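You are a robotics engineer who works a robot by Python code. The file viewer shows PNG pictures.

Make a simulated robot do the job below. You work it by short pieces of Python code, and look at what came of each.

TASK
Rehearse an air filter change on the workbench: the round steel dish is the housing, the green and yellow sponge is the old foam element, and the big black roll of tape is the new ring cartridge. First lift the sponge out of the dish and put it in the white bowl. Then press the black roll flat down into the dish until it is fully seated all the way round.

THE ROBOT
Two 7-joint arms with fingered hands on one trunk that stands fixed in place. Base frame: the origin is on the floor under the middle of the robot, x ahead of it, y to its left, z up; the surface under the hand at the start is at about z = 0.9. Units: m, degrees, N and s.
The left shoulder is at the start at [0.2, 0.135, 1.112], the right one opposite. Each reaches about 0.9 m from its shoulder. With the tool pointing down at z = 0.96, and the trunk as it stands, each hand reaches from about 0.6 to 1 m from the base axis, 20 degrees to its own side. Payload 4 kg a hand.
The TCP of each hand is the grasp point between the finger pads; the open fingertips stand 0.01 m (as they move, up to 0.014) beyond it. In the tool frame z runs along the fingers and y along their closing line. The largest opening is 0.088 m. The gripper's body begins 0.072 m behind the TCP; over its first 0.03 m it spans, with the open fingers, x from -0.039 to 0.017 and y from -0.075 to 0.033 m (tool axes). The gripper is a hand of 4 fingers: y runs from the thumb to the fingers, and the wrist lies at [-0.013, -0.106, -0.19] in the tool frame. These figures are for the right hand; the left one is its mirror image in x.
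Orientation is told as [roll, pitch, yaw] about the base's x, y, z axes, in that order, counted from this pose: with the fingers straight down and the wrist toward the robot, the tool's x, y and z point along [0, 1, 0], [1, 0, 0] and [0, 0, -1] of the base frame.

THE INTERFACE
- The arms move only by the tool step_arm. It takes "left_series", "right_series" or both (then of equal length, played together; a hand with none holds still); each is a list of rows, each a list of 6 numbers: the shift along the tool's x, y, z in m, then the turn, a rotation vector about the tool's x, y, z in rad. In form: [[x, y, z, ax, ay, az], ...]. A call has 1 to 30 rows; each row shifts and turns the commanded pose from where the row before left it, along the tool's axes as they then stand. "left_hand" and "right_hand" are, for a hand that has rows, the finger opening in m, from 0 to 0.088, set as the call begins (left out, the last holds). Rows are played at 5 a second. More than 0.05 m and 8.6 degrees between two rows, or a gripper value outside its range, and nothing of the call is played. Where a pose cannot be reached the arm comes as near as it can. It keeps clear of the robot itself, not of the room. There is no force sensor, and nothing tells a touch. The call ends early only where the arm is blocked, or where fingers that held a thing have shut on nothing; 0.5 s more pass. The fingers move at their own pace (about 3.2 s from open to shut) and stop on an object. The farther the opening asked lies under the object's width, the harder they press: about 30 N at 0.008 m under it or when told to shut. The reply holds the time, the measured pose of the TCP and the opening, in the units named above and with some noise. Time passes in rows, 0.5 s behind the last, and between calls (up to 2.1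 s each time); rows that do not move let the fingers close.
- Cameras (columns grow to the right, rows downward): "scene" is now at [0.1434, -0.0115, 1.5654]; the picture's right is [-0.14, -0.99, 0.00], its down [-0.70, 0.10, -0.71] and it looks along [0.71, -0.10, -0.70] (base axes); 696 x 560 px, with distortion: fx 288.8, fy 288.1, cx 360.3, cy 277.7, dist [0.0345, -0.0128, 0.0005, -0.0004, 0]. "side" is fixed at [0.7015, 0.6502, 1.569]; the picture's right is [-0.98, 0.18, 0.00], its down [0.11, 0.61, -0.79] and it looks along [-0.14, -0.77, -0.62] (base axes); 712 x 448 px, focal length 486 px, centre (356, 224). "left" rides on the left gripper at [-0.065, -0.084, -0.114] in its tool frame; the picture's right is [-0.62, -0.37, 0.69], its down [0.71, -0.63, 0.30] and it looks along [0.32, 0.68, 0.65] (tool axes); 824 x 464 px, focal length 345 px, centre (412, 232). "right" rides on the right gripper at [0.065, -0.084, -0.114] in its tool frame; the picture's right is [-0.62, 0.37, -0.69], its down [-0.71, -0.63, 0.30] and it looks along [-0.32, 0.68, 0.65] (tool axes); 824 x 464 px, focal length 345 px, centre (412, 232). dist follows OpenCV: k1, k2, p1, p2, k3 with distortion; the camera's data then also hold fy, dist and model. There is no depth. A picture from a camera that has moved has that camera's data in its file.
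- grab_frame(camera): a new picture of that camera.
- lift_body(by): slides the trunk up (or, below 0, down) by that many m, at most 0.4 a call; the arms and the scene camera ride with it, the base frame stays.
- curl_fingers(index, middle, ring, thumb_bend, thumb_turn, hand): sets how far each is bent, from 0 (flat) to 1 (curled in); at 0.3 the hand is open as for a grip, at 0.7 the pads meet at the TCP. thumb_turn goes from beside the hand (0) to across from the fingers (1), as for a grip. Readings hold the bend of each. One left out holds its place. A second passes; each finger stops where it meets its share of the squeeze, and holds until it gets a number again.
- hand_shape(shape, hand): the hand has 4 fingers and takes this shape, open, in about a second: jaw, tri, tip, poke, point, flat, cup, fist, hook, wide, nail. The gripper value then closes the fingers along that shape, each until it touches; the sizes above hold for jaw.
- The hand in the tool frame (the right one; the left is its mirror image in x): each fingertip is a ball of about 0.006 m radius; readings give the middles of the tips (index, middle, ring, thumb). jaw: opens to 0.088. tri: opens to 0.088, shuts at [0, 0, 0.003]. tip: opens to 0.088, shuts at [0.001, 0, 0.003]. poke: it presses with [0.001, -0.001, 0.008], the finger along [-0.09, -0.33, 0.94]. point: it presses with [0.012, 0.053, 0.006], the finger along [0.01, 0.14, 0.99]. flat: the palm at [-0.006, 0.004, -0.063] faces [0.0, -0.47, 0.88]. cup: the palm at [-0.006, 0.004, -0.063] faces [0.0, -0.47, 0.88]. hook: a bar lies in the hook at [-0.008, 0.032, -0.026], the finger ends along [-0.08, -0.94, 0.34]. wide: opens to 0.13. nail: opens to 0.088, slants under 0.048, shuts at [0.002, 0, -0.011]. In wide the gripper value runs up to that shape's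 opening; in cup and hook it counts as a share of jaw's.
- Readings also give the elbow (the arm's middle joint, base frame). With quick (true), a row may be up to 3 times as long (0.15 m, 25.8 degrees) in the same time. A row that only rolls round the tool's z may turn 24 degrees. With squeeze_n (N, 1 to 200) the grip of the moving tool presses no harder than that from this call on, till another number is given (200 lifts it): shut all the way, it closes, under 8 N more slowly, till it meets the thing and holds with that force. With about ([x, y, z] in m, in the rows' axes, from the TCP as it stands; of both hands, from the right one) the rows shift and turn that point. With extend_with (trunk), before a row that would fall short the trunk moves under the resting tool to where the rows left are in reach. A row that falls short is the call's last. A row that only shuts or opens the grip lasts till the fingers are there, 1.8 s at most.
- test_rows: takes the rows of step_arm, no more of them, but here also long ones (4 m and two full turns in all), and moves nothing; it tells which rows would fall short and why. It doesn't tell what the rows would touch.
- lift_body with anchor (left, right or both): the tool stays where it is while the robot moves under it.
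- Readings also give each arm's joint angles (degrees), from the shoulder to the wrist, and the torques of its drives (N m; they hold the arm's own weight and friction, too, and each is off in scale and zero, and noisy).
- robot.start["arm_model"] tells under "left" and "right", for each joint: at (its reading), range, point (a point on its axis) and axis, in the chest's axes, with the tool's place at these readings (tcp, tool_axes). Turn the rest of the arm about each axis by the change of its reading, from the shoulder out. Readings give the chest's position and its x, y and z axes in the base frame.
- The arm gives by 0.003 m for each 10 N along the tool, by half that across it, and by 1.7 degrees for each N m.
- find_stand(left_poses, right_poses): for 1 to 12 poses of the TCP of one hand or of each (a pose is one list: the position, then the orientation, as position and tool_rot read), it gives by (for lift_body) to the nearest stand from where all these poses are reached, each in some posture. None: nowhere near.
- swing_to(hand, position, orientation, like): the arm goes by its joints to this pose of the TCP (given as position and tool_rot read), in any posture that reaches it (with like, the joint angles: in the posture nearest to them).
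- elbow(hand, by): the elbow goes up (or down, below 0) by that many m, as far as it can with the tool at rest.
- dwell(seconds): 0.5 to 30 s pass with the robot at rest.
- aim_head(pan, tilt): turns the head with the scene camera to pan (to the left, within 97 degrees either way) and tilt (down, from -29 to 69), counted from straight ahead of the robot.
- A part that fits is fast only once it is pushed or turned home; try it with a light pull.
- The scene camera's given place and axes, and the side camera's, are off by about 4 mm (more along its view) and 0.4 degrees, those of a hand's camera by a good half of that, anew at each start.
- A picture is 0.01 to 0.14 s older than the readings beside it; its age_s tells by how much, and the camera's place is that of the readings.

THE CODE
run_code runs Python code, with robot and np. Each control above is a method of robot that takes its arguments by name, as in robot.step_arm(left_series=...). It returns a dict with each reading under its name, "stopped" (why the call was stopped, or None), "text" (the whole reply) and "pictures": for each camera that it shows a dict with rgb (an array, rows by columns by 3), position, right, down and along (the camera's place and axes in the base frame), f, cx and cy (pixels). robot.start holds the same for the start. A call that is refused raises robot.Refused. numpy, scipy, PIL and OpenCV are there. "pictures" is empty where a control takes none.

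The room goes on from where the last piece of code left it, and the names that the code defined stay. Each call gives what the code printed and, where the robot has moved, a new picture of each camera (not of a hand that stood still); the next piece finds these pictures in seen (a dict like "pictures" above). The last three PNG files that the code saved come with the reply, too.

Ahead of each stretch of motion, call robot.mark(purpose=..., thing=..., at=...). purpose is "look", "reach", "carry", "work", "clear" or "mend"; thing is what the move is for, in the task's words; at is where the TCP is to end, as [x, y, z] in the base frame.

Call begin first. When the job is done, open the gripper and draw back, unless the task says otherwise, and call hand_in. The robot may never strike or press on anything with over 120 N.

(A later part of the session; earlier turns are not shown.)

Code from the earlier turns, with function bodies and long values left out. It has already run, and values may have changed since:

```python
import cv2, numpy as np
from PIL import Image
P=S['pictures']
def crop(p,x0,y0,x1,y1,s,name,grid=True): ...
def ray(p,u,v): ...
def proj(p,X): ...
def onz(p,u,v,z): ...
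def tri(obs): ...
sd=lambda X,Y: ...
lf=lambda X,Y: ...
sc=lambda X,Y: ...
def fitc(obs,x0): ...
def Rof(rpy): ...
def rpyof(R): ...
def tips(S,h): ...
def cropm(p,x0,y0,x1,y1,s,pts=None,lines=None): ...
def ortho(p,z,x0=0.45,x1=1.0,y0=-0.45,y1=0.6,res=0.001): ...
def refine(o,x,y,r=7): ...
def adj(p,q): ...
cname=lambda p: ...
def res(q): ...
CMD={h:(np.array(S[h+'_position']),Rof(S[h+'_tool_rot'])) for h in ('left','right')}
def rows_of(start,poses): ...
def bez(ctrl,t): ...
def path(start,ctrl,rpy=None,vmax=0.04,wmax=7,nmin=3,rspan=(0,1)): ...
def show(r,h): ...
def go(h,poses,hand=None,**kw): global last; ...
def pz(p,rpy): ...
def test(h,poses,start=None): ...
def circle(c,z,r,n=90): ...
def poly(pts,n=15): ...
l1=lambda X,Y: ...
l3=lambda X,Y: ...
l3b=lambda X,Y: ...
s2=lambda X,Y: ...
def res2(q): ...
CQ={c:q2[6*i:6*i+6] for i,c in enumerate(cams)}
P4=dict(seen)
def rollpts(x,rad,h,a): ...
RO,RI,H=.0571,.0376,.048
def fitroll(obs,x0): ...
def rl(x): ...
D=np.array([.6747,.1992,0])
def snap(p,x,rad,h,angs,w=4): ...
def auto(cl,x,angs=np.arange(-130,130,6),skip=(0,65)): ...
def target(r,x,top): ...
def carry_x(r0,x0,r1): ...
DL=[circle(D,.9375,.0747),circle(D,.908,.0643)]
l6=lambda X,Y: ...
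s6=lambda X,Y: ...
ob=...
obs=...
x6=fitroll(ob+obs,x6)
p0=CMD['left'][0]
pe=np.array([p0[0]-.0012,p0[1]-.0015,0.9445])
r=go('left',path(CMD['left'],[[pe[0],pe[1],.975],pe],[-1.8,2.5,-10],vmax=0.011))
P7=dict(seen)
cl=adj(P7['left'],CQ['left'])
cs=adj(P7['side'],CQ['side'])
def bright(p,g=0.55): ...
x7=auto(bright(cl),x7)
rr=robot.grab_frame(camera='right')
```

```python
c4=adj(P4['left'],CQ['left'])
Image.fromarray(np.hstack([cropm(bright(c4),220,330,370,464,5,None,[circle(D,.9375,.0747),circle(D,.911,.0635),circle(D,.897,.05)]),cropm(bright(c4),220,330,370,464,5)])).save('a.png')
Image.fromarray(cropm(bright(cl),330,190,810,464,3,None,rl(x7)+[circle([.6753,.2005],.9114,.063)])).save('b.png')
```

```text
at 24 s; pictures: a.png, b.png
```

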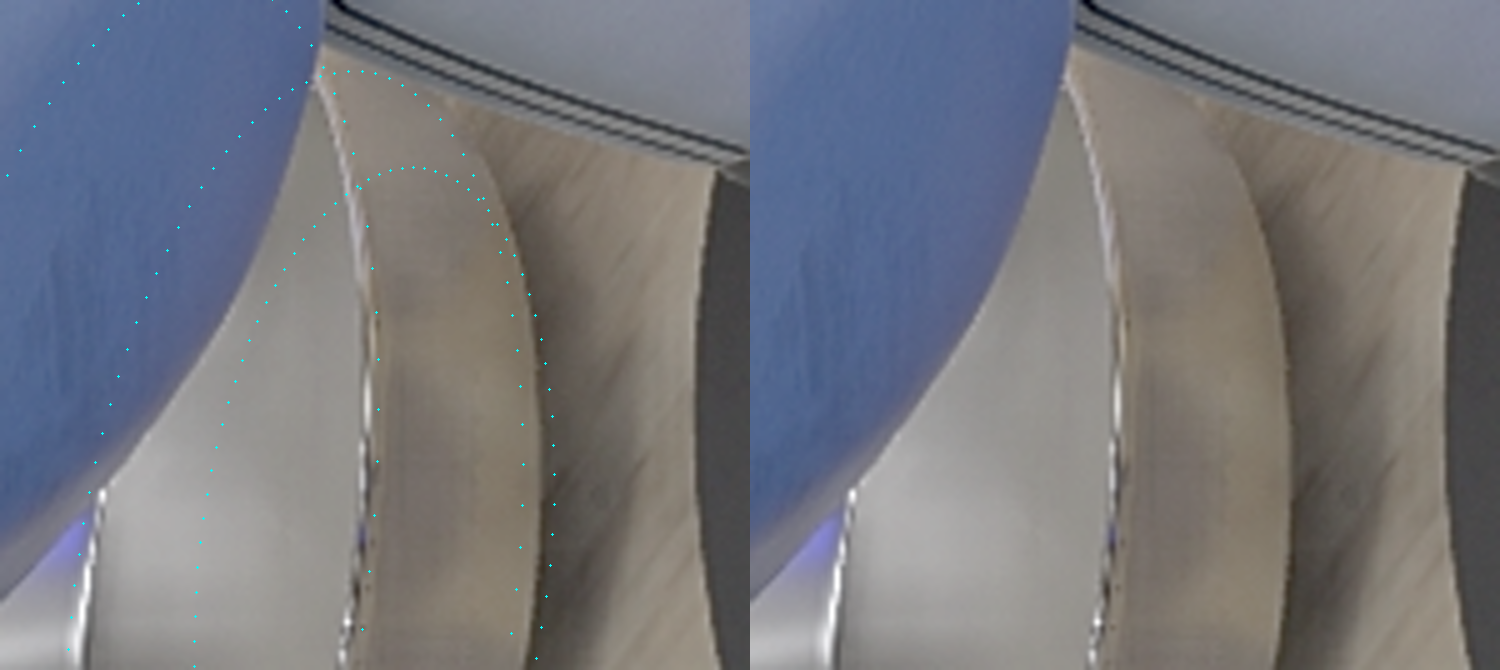

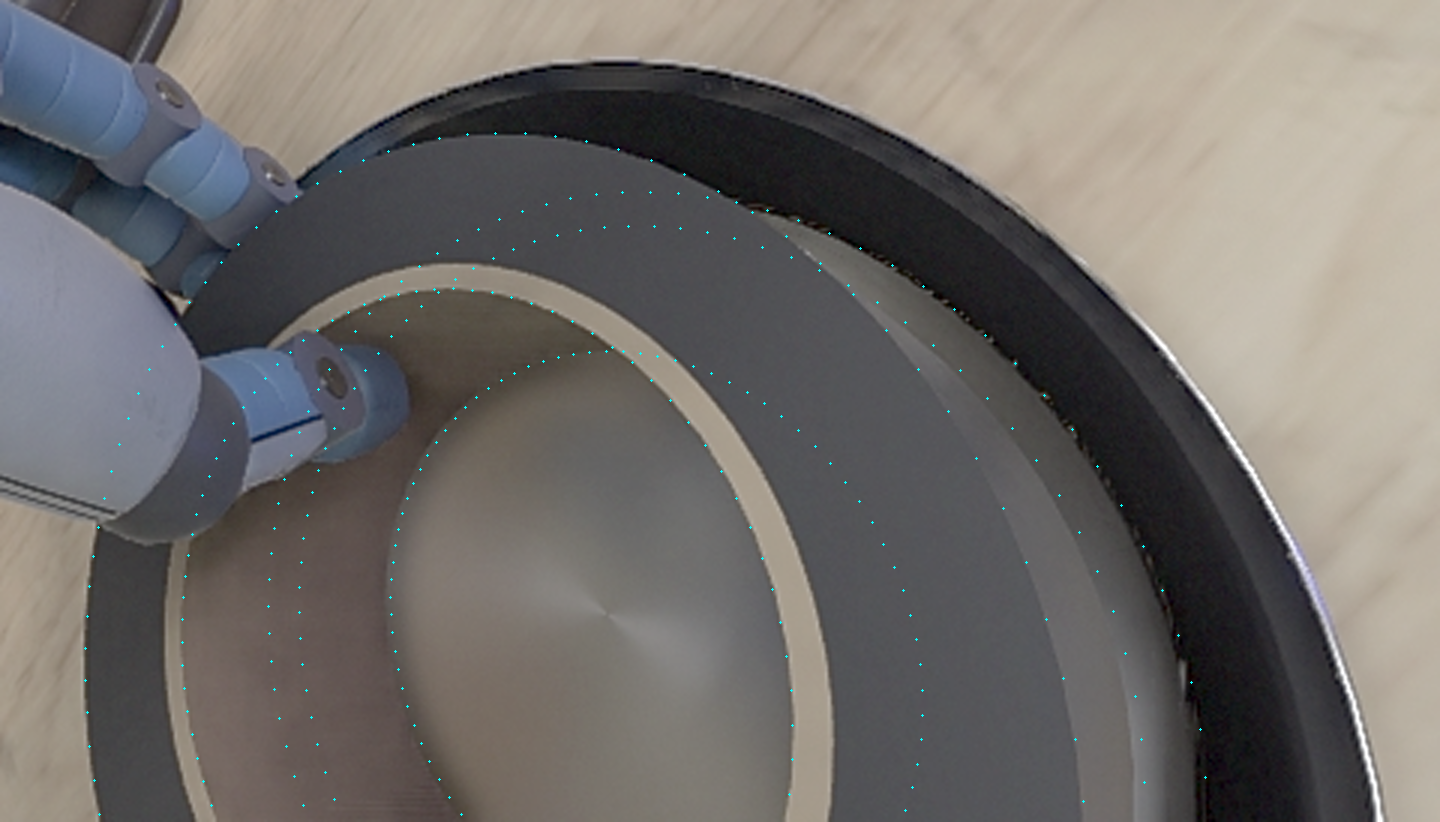

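```python
RCN=np.array([.6753,.2003,0])
pc=RCN-Rof([0,0,-10])@np.array([.002,0,0]);print(pc)
robot.mark(purpose="reach",thing="black roll of tape",at=[float(pc[0]),float(pc[1]),0.973])
p0,R_=CMD['left']
r=go('left',[(p0+[0.001,0,.003],R_),(p0+[0.001,0,.0045],R_)],hand=0.018)
if r['left_opening']>0.013:
    p0=CMD['left'][0]
    r=go('left',path(CMD['left'],[[p0[0],p0[1],.995],[p0[0]-.01,p0[1],1.0],[pc[0],pc[1],.995],[pc[0],pc[1],.983]],[0,0,-10],vmax=0.013),hand=0.08)
```

```text
[0.675  0.1983 0.    ]
t 25.2 stopped None
  left position [0.7244, 0.1927, 0.9477]
  left tool_rot [-2.1, 2.5, -10.0]
  left opening 0.0172
  left bend [0.63, 0.64, 0.67, 0.6, 1.0]
  left fingertips [[-0.0037, 0.0135, 0.0032], [0.0106, 0.0126, 0.0024], [0.0227, 0.0104, 0.0004], [-0.0006, -0.0194, 0.0023]]
  left joint angles [32.1, 36.8, 25.5, 112.4, 16.0, 2.5, -40.6]
  left joint torques [0.72, -15.53, 2.41, -4.28, 0.08, -0.33, 0.0]
  left elbow [0.4143, 0.249, 1.3817]
  chest [0.2013, -0.0002, 1.1119]  cmd [0.7242 0.1929 0.949 ] [ -1.8   2.5 -10. ]
t 27.7 stopped None
  left position [0.6763, 0.1961, 0.9822]
  left tool_rot [-0.4, 0.0, -10.3]
  left opening 0.0796
  left bend [0.33, 0.34, 0.34, 0.33, 0.97]
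  left fingertips [[-0.0054, 0.0465, 0.0029], [0.0093, 0.0462, 0.0032], [0.0232, 0.0458, -0.0002], [-0.0003, -0.0465, 0.0019]]
  left joint angles [43.7, 28.9, 35.8, 123.6, 15.4, -1.6, -42.0]
  left joint torques [0.23, -12.75, 2.34, -4.51, 0.02, -0.32, 0.02]
  left elbow [0.3595, 0.257, 1.412]
  chest [0.2012, -0.0002, 1.1121]  cmd [0.675  0.1983 0.983 ] [  0.   0. -10.]
at 28 s; pictures: scene, left, side
```

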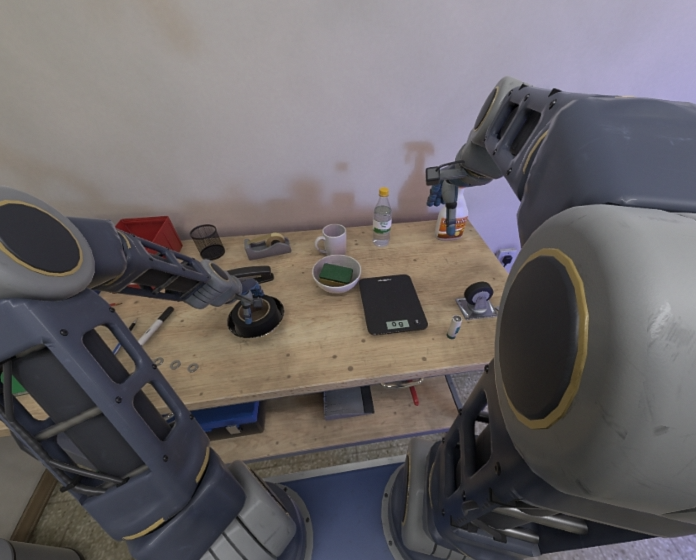

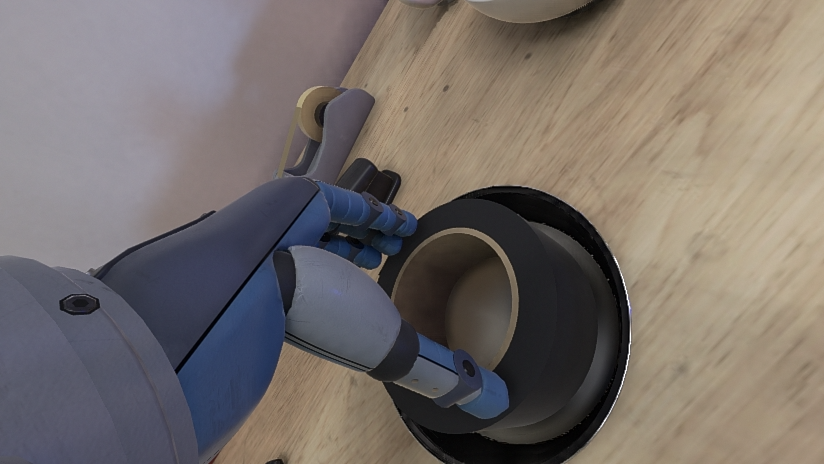

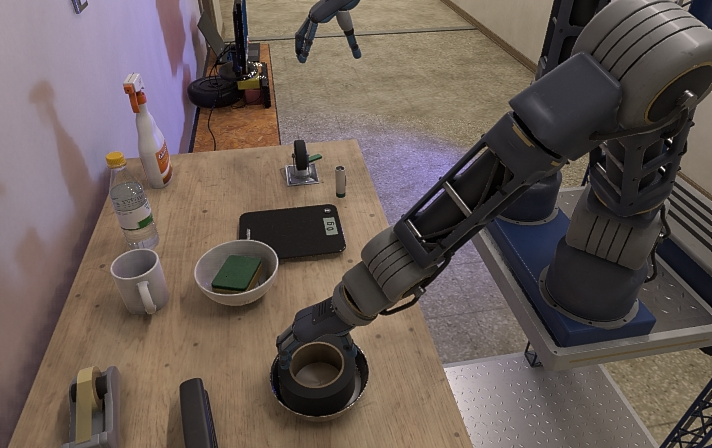

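```python
P8=dict(seen);r8=r
cl=adj(P8['left'],CQ['left']);cs=adj(P8['side'],CQ['side'])
def auto2(cl,x):
    b=bright(cl)
    for w in (3,2):
        A=np.arange(-150,-25,6)
        x=fitroll([(cl,RO,0,snap(b,x,RO,0,list(A)+list(np.arange(110,150,8)),w),1),(cl,RI,0,snap(b,x,RI,0,np.arange(-160,30,6),w),1),(cl,RO,H,snap(b,x,RO,H,np.arange(-190,-100,6),w),1)],x)
    return x
x8=auto2(cl,x7)
T=tips(r,'left');print(np.hypot(*(T[:,:2]-x8[:2]).T))
T2=T.copy();T2[:,2]=x8[2]
Image.fromarray(cropm(bright(cl),360,170,660,464,4,T2,rl(x8))).save('a.png')
Image.fromarray(np.hstack([cropm(bright(cs),250,310,380,430,6,T2,rl(x8)+DL[:1]),cropm(bright(cs),250,310,380,430,6)])).save('b.png')
```

```text
roll top centre [0.6754 0.2004 0.9615] tilt deg [-1.2495  2.3359] rms 1.4223491965052808
roll top centre [0.6756 0.2002 0.9619] tilt deg [-0.1381  3.1181] rms 0.7806360605397255
[0.0488 0.0479 0.051  0.0453]
at 28 s; pictures: a.png, b.png
```

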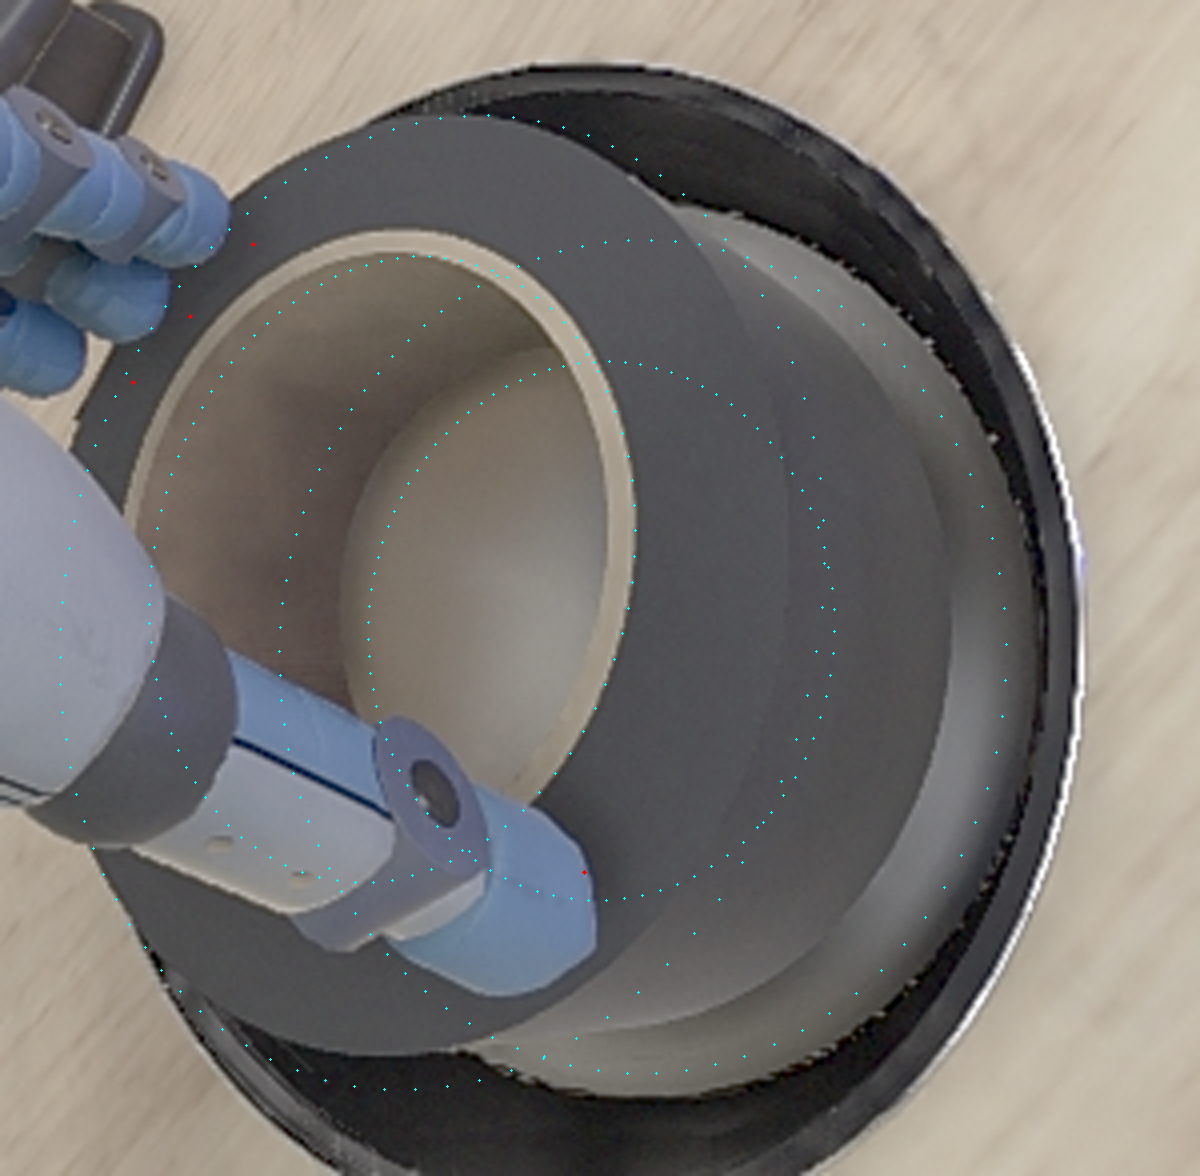

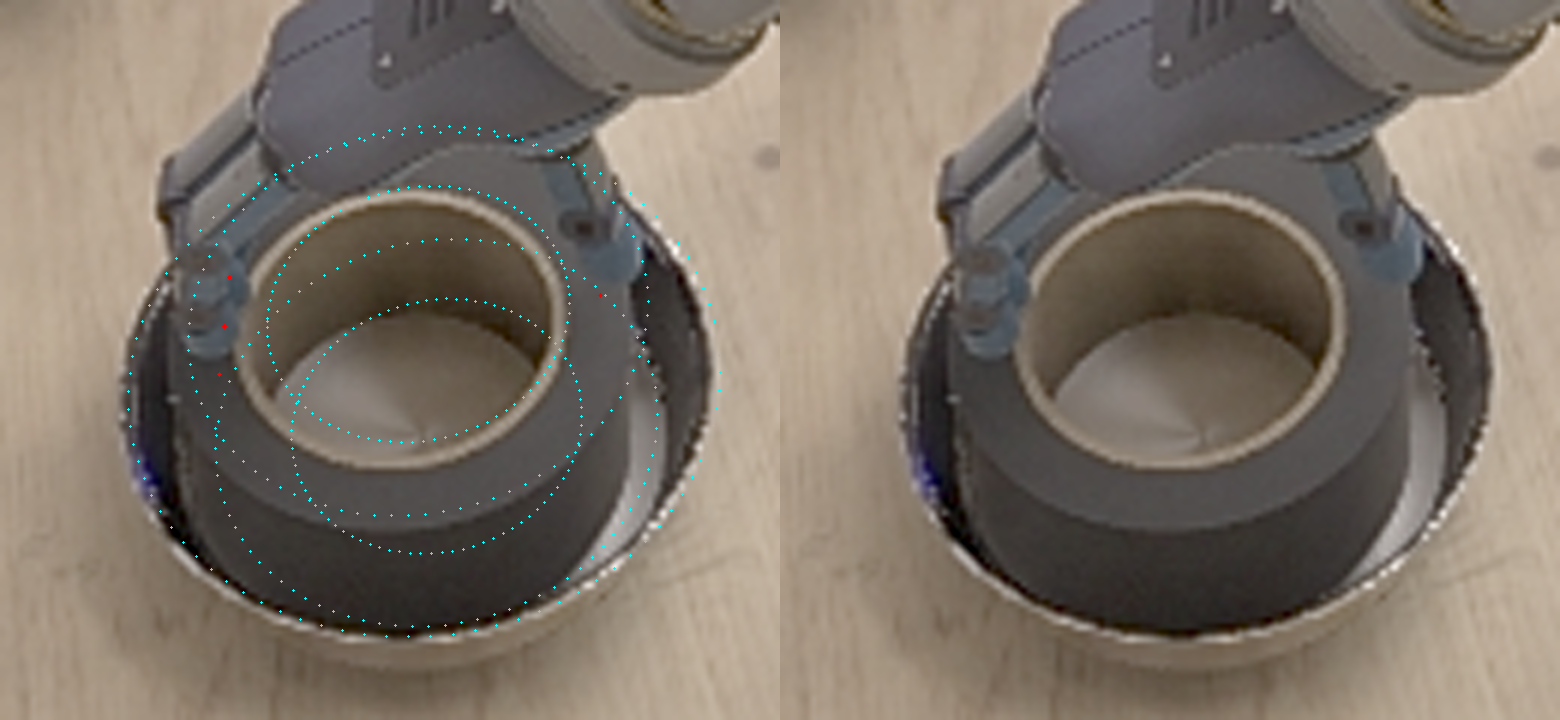

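```python
l8=lambda X,Y:(360+X/4,170+Y/4); s8=lambda X,Y:(250+(X-780)/6,310+Y/6)
ob=[(cl,RO,0,[l8(*a) for a in [(450,113),(270,175),(660,192),(790,530),(390,1056),(140,935),(560,1007),(80,410)]],1),
(cl,RI,0,[l8(*a) for a in [(405,254),(609,520),(140,515),(230,340),(545,320),(545,745)]],1),
(cl,RI+.001,H,[l8(*a) for a in [(341,600),(400,435),(540,349)]],1),
(cl,RO,H,[l8(*a) for a in [(951,620),(880,400),(860,895),(630,1028)]],1)]
x8=fitroll(ob,x7)
obs=[(cs,RO,0,[s8(*a) for a in [(1170,531),(948,350),(1385,185),(1010,468),(1350,452)]],2),(cs,RI,0,[s8(*a) for a in [(1170,457),(1332,318),(1028,340),(1190,200)]],2),(cs,RI+.001,H,[s8(*a) for a in [(1200,310),(1060,395),(1315,360)]],2)]
_=fitroll(ob+obs,x8)
print('rim',fitc([(cl,[l8(*a) for a in [(590,63),(1087,620),(400,110),(900,195),(980,1020),(200,1035),(830,1160)]]),(cs,[s8(*a) for a in [(903,405),(1494,370),(1190,643),(1440,230),(1390,565),(990,575)]])],[.675,.2,.9375,.0747]))
print('floor',fitc([(cl,[l8(*a) for a in [(700,208),(1037,650),(640,1097),(900,315),(930,985),(480,1060)]]),(cs,[s8(*a) for a in [(1447,440),(1420,530),(1430,365)]])],[.675,.2,.91,.063]))
print(onz(cs,*s8(1202,439),.911),onz(cs,*s8(1209,432),.911))
T=tips(r,'left');print(np.hypot(*(T[:,:2]-x8[:2]).T))
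Image.fromarray(cropm(bright(cl),360,170,660,464,4,T2,rl(x8))).save('a.png')
Image.fromarray(cropm(bright(cs),250,310,380,430,6,T2,rl(x8))).save('b.png')
```

```text
roll top centre [0.6806 0.2021 0.9592] tilt deg [0.6536 0.3138] rms 0.9041770488954837
roll top centre [0.68   0.2018 0.9605] tilt deg [0.2853 0.7501] rms 1.939620658838285
rim (array([0.6766, 0.2011, 0.9389, 0.0739]), array([ 0.2, -0.2, -0.1, -0.6,  0.1, -0.5, -0.6,  0.1,  0.7,  1. ,  0.9,
       -0.6, -0.2]))
floor (array([0.6767, 0.2012, 0.9108, 0.0628]), array([ 0.2, -0.4, -0.4, -0.1,  1.1,  0.2,  0.3, -0.4, -0.4]))
[0.6773 0.2026 0.911 ] [0.6752 0.2009 0.911 ]
[0.045  0.0431 0.0457 0.0502]
at 28 s; pictures: a.png, b.png
```

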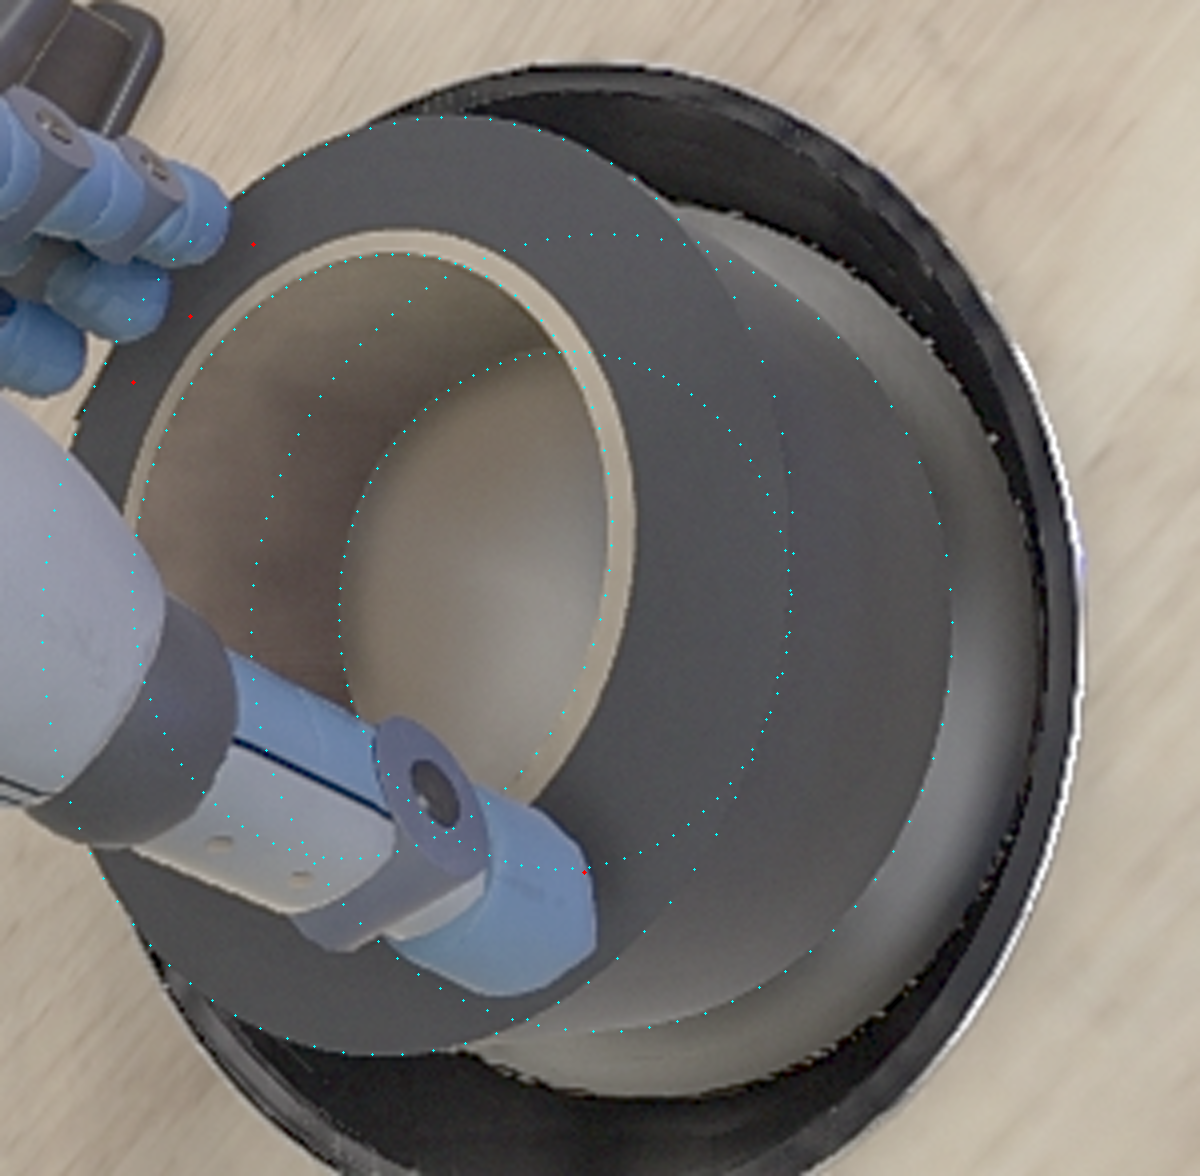

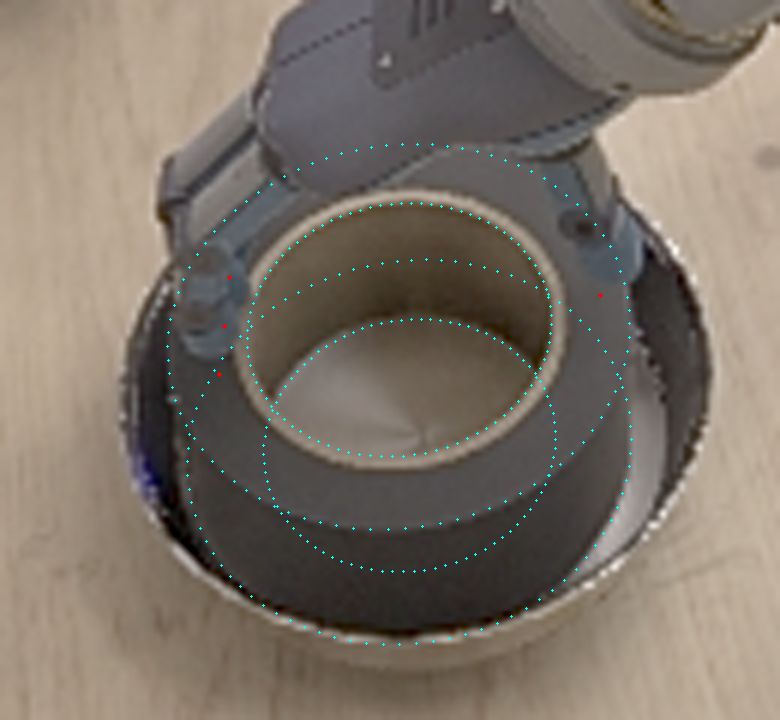

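```python
CMD['left']=(np.array(r['left_position']),Rof(r['left_tool_rot']))
robot.mark(purpose="work",thing="black roll of tape",at=[0.679,0.199,0.9625])
o=[0,0,-10]
ps=[pz([.678,.1975,.980],[-.2,0,-10.2]),pz([.6798,.1988,.976],o),pz([.680,.199,.972],o),pz([.6795,.199,.969],o),pz([.679,.199,.966],o),pz([.6785,.199,.964],o),pz([.678,.199,.9625],o),pz([.678,.199,.9625],o)]
r=go('left',ps)
```

```text
t 29.6 stopped None
  left position [0.6777, 0.2006, 0.9704]
  left tool_rot [0.5, -1.0, -9.6]
  left opening 0.0777
  left bend [0.33, 0.34, 0.34, 0.35, 0.98]
  left fingertips [[-0.0054, 0.0465, 0.0029], [0.0093, 0.0462, 0.0032], [0.0232, 0.0458, -0.0002], [-0.0003, -0.0465, 0.0019]]
  left joint angles [43.4, 30.9, 35.4, 124.1, 14.5, -5.4, -42.2]
  left joint torques [0.55, -7.42, 0.4, -0.03, 0.08, 0.8, -0.01]
  left elbow [0.3669, 0.2639, 1.405]
  chest [0.2008, -0.0003, 1.1122]  cmd [0.678  0.199  0.9625] [  0.   0. -10.]
at 30 s; pictures: scene, left, side
```

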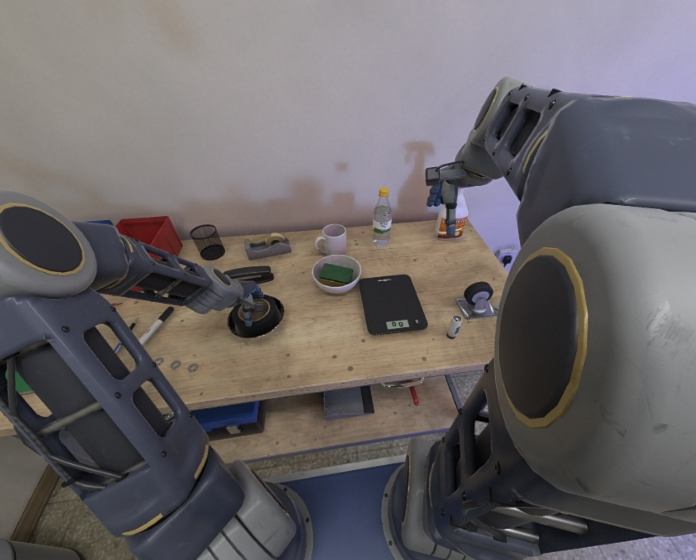

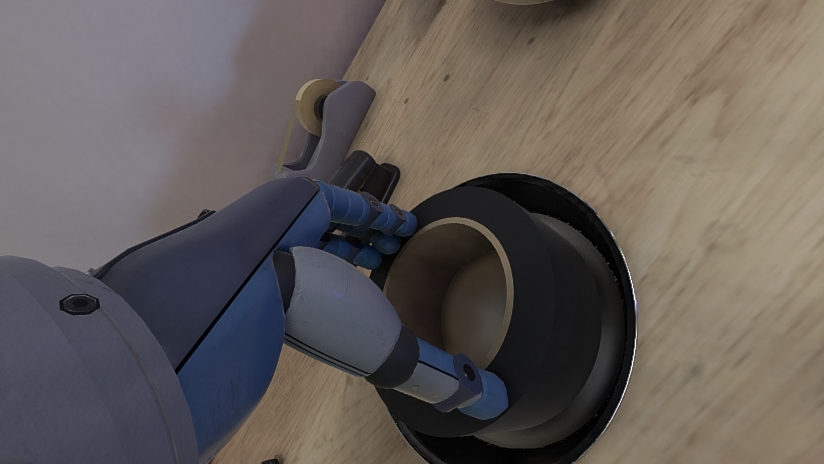

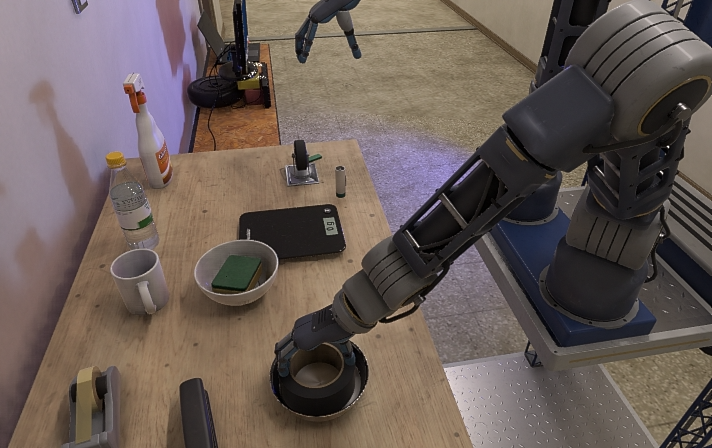

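```python
P9=dict(seen);r9=r
robot.mark(purpose="work",thing="black roll of tape",at=[0.678,0.199,0.9555])
r=go('left',[pz([.678,.199,.959],o),pz([.678,.199,.9555],o),pz([.678,.199,.9555],o)])
P10={k:robot.grab_frame(camera=k)['pictures'][k] for k in ('side','left')}
Image.fromarray(np.hstack([cropm(bright(adj(p['side'],CQ['side'])),260,320,380,430,4,None,rl(x8)[:1]+rl(x8)[2:3]) for p in (P8,P9,P10)])).save('a.png')
Image.fromarray(cropm(bright(adj(P10['left'],CQ['left'])),360,160,660,464,3,None,rl(x8))).save('b.png')
```

```text
t 30.7 stopped None
  left position [0.6781, 0.2008, 0.9701]
  left tool_rot [0.7, -1.2, -9.7]
  left opening 0.0749
  left bend [0.33, 0.34, 0.34, 0.38, 0.98]
  left fingertips [[-0.0054, 0.0465, 0.0029], [0.0086, 0.0459, 0.0025], [0.0232, 0.0458, -0.0002], [0.001, -0.0479, 0.0008]]
  left joint angles [43.3, 31.1, 35.4, 124.1, 14.3, -5.8, -42.2]
  left joint torques [0.06, -0.86, -2.66, 3.02, 0.19, 1.44, -0.16]
  left elbow [0.3694, 0.266, 1.4037]
  chest [0.2003, 0.0, 1.1121]  cmd [0.678  0.199  0.9555] [  0.   0. -10.]
at 31 s; pictures: scene, left, side, a.png, b.png
```

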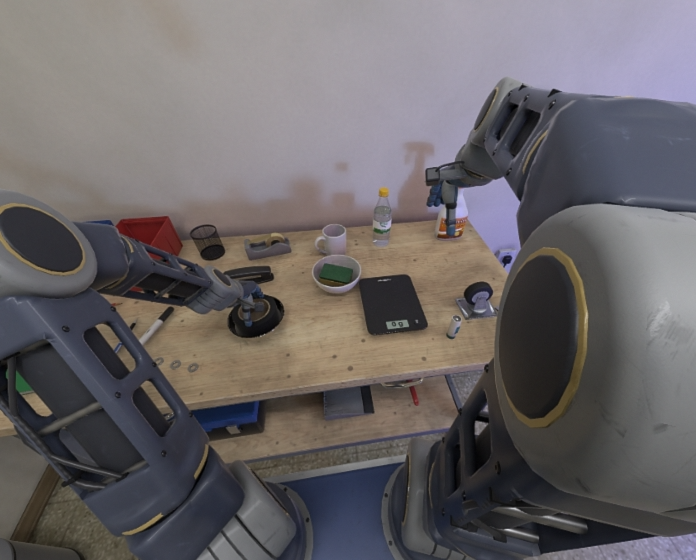

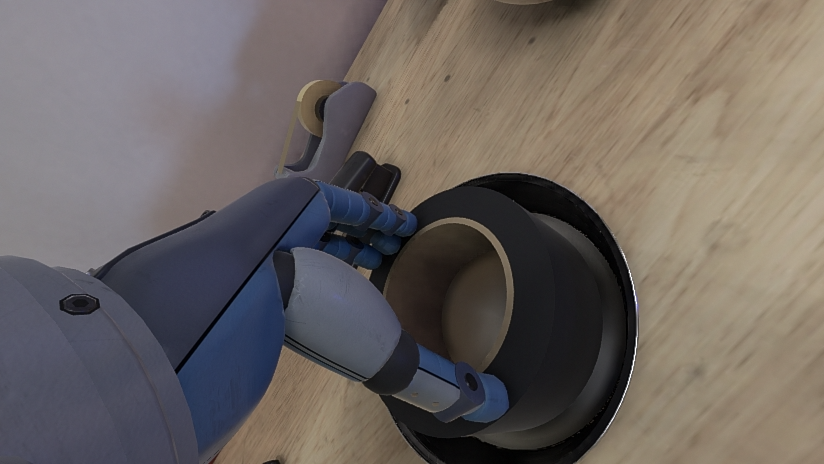

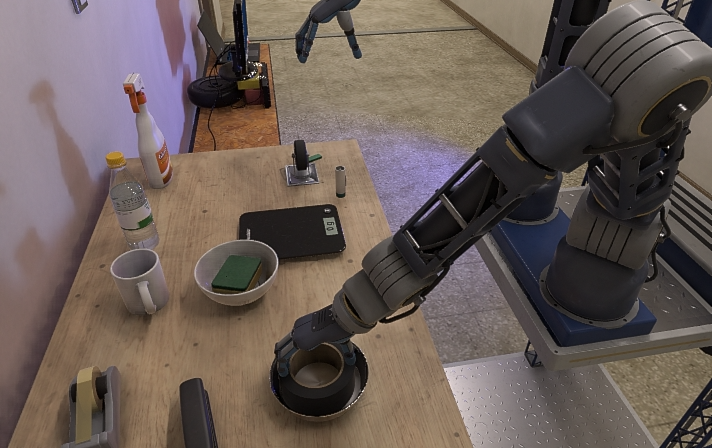

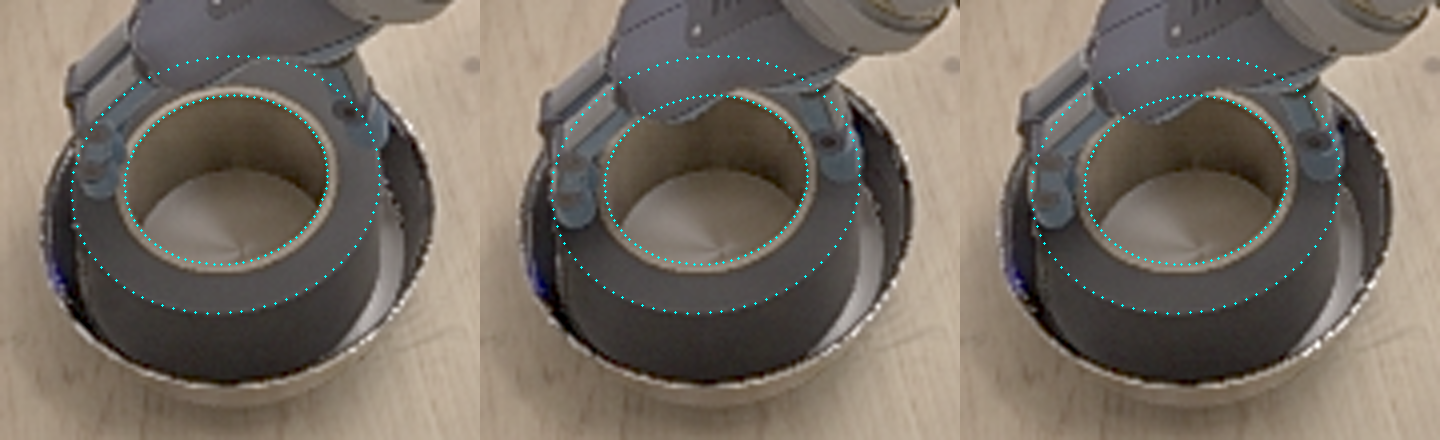

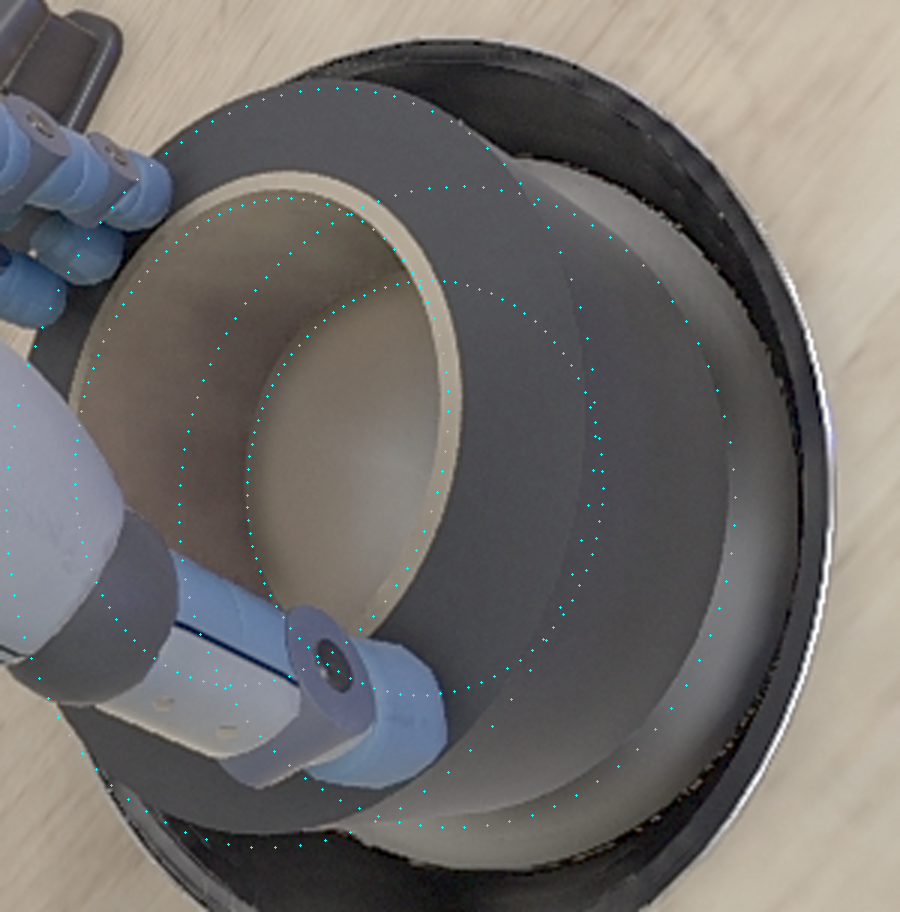

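```python
robot.mark(purpose="clear",thing="black roll of tape",at=[0.62,0.24,1.14])
r=go('left',path(CMD['left'],[[.678,.199,1.03],[.678,.199,1.08],[.62,.24,1.14]],vmax=0.03))
```

```text
t 33.3 stopped None
  left position [0.6178, 0.2393, 1.14]
  left tool_rot [0.2, 0.1, -9.7]
  left opening 0.08
  left bend [0.33, 0.34, 0.34, 0.33, 0.98]
  left fingertips [[-0.0054, 0.0465, 0.0029], [0.0094, 0.0464, 0.003], [0.0232, 0.0458, -0.0002], [0.0004, -0.0458, 0.0024]]
  left joint angles [65.2, 3.2, 43.5, 120.0, 34.6, 29.7, -58.3]
  left joint torques [0.35, -6.8, 0.2, -5.97, 0.29, -0.21, 0.04]
  left elbow [0.2423, 0.1656, 1.4717]
  chest [0.2015, 0.0005, 1.112]  cmd [0.62 0.24 1.14] [  0.   0. -10.]
at 33 s; pictures: scene, left, side
```

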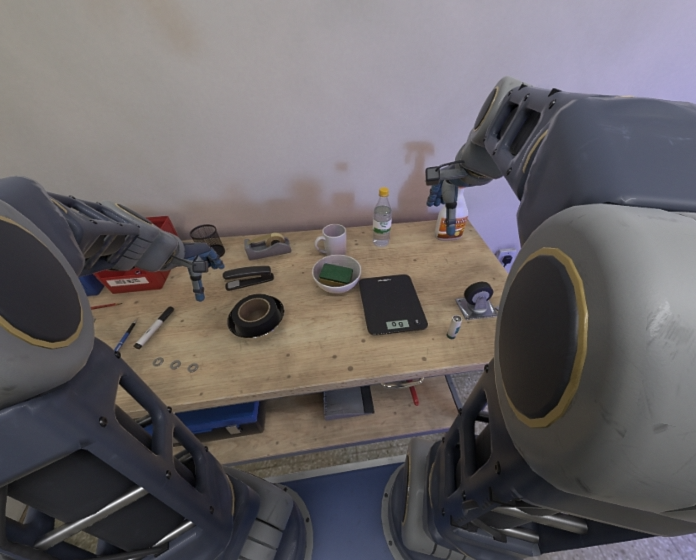

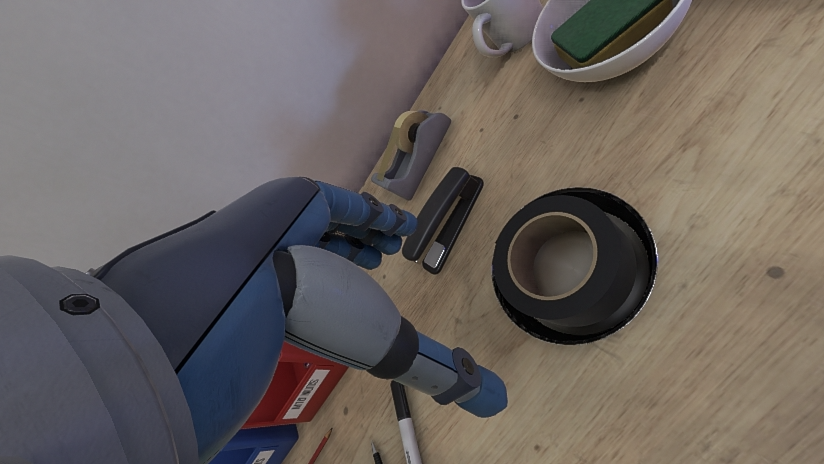

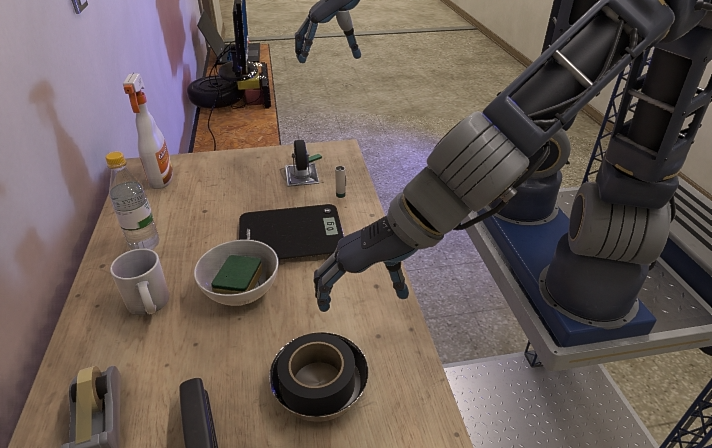

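```python
PF=dict(seen)
cs=adj(PF['side'],CQ['side']);cl=adj(PF['left'],CQ['left'])
xf=np.r_[x8[:2],.9595,0,0]
Image.fromarray(np.hstack([cropm(bright(P['side'],.7),180,220,420,440,3),cropm(bright(cs,.7),180,220,420,440,3,None,rl(xf)[:1])])).save('a.png')
u,v=proj(cl,xf[:3])[0].astype(int)
Image.fromarray(cropm(bright(cl,.7),max(u-110,0),max(v-110,0),min(u+150,824),min(v+130,464),4,None,rl(xf))).save('b.png')
d=np.abs(cv2.GaussianBlur(PF['side']['rgb'],(0,0),1).astype(int)-cv2.GaussianBlur(P['side']['rgb'],(0,0),1)).max(2)
Image.fromarray(np.clip(d*4,0,255).astype(np.uint8)).save('c.png')
```

```text
at 33 s; pictures: a.png, b.png, c.png
```

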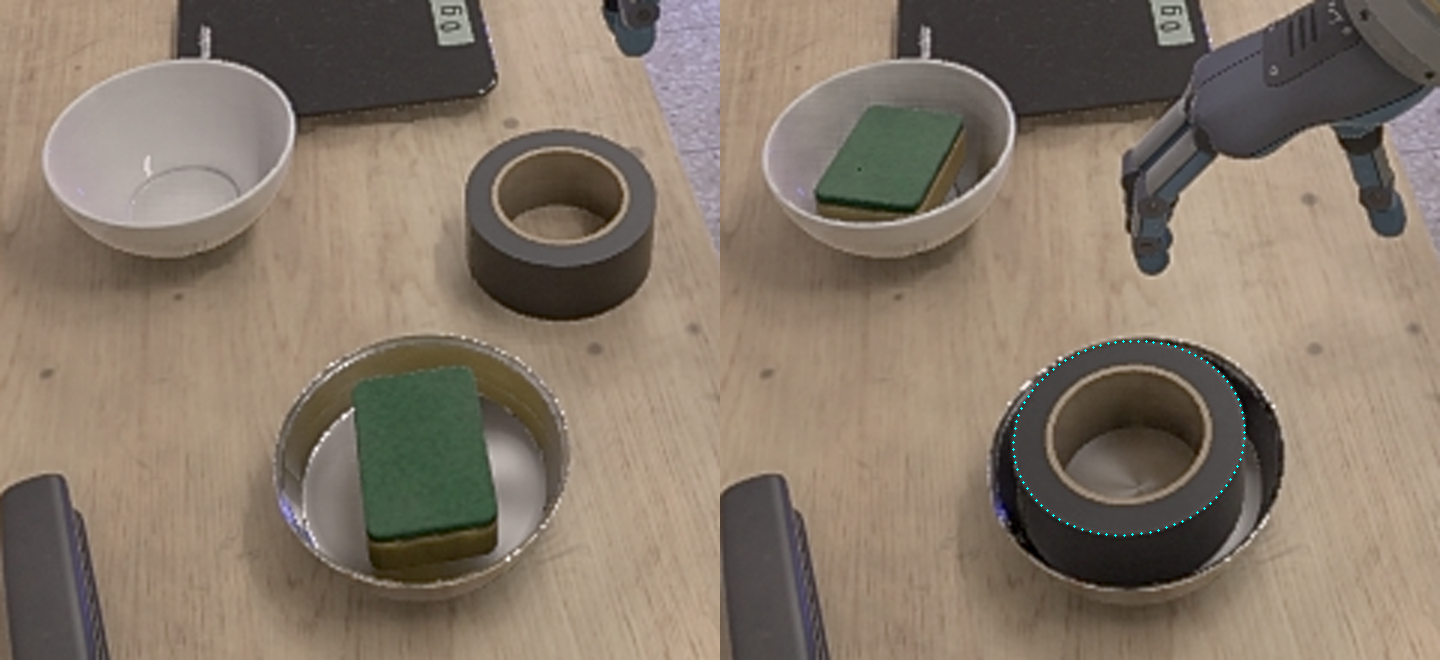

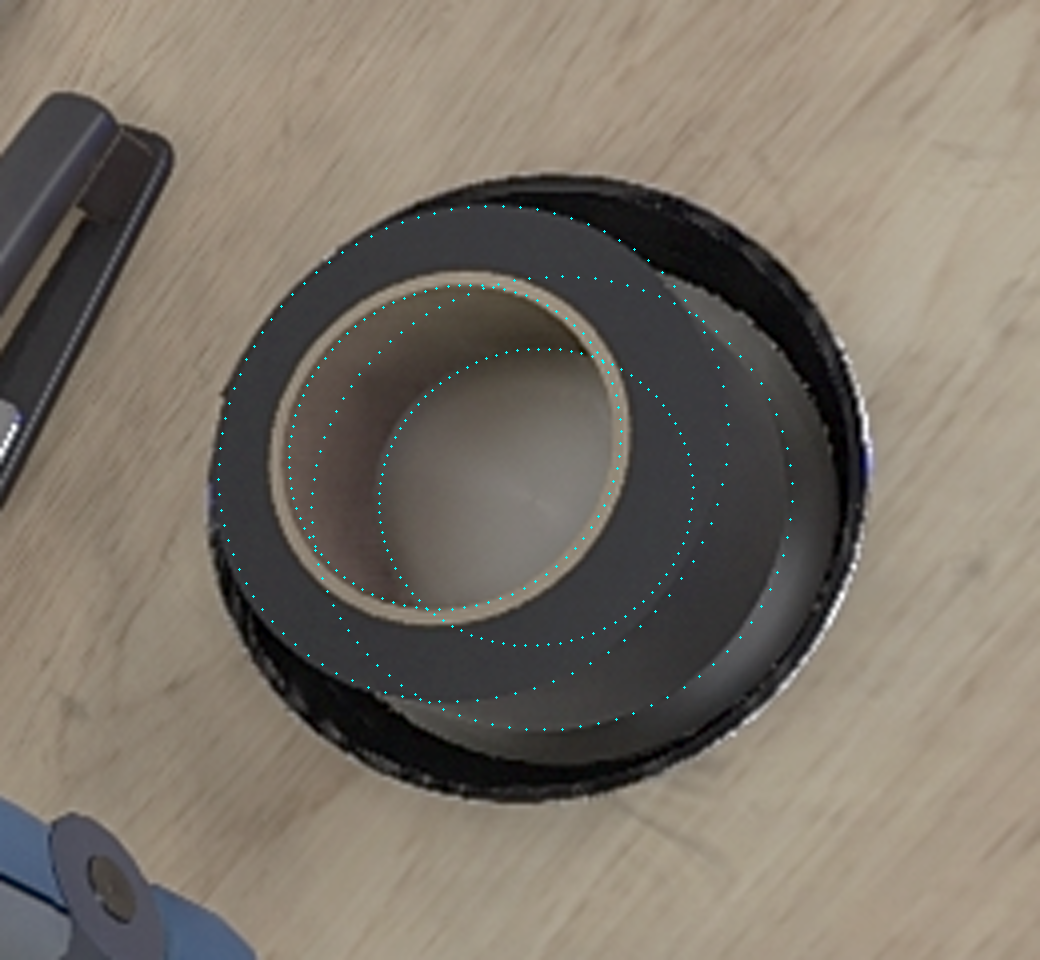

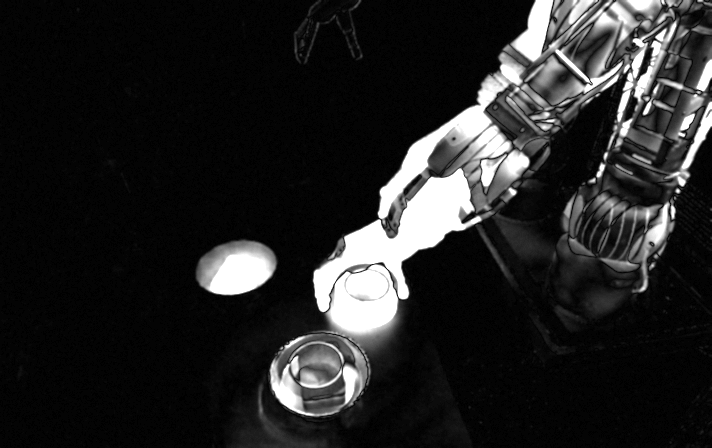

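Request:
hand_in()

```text
Handed in.
```

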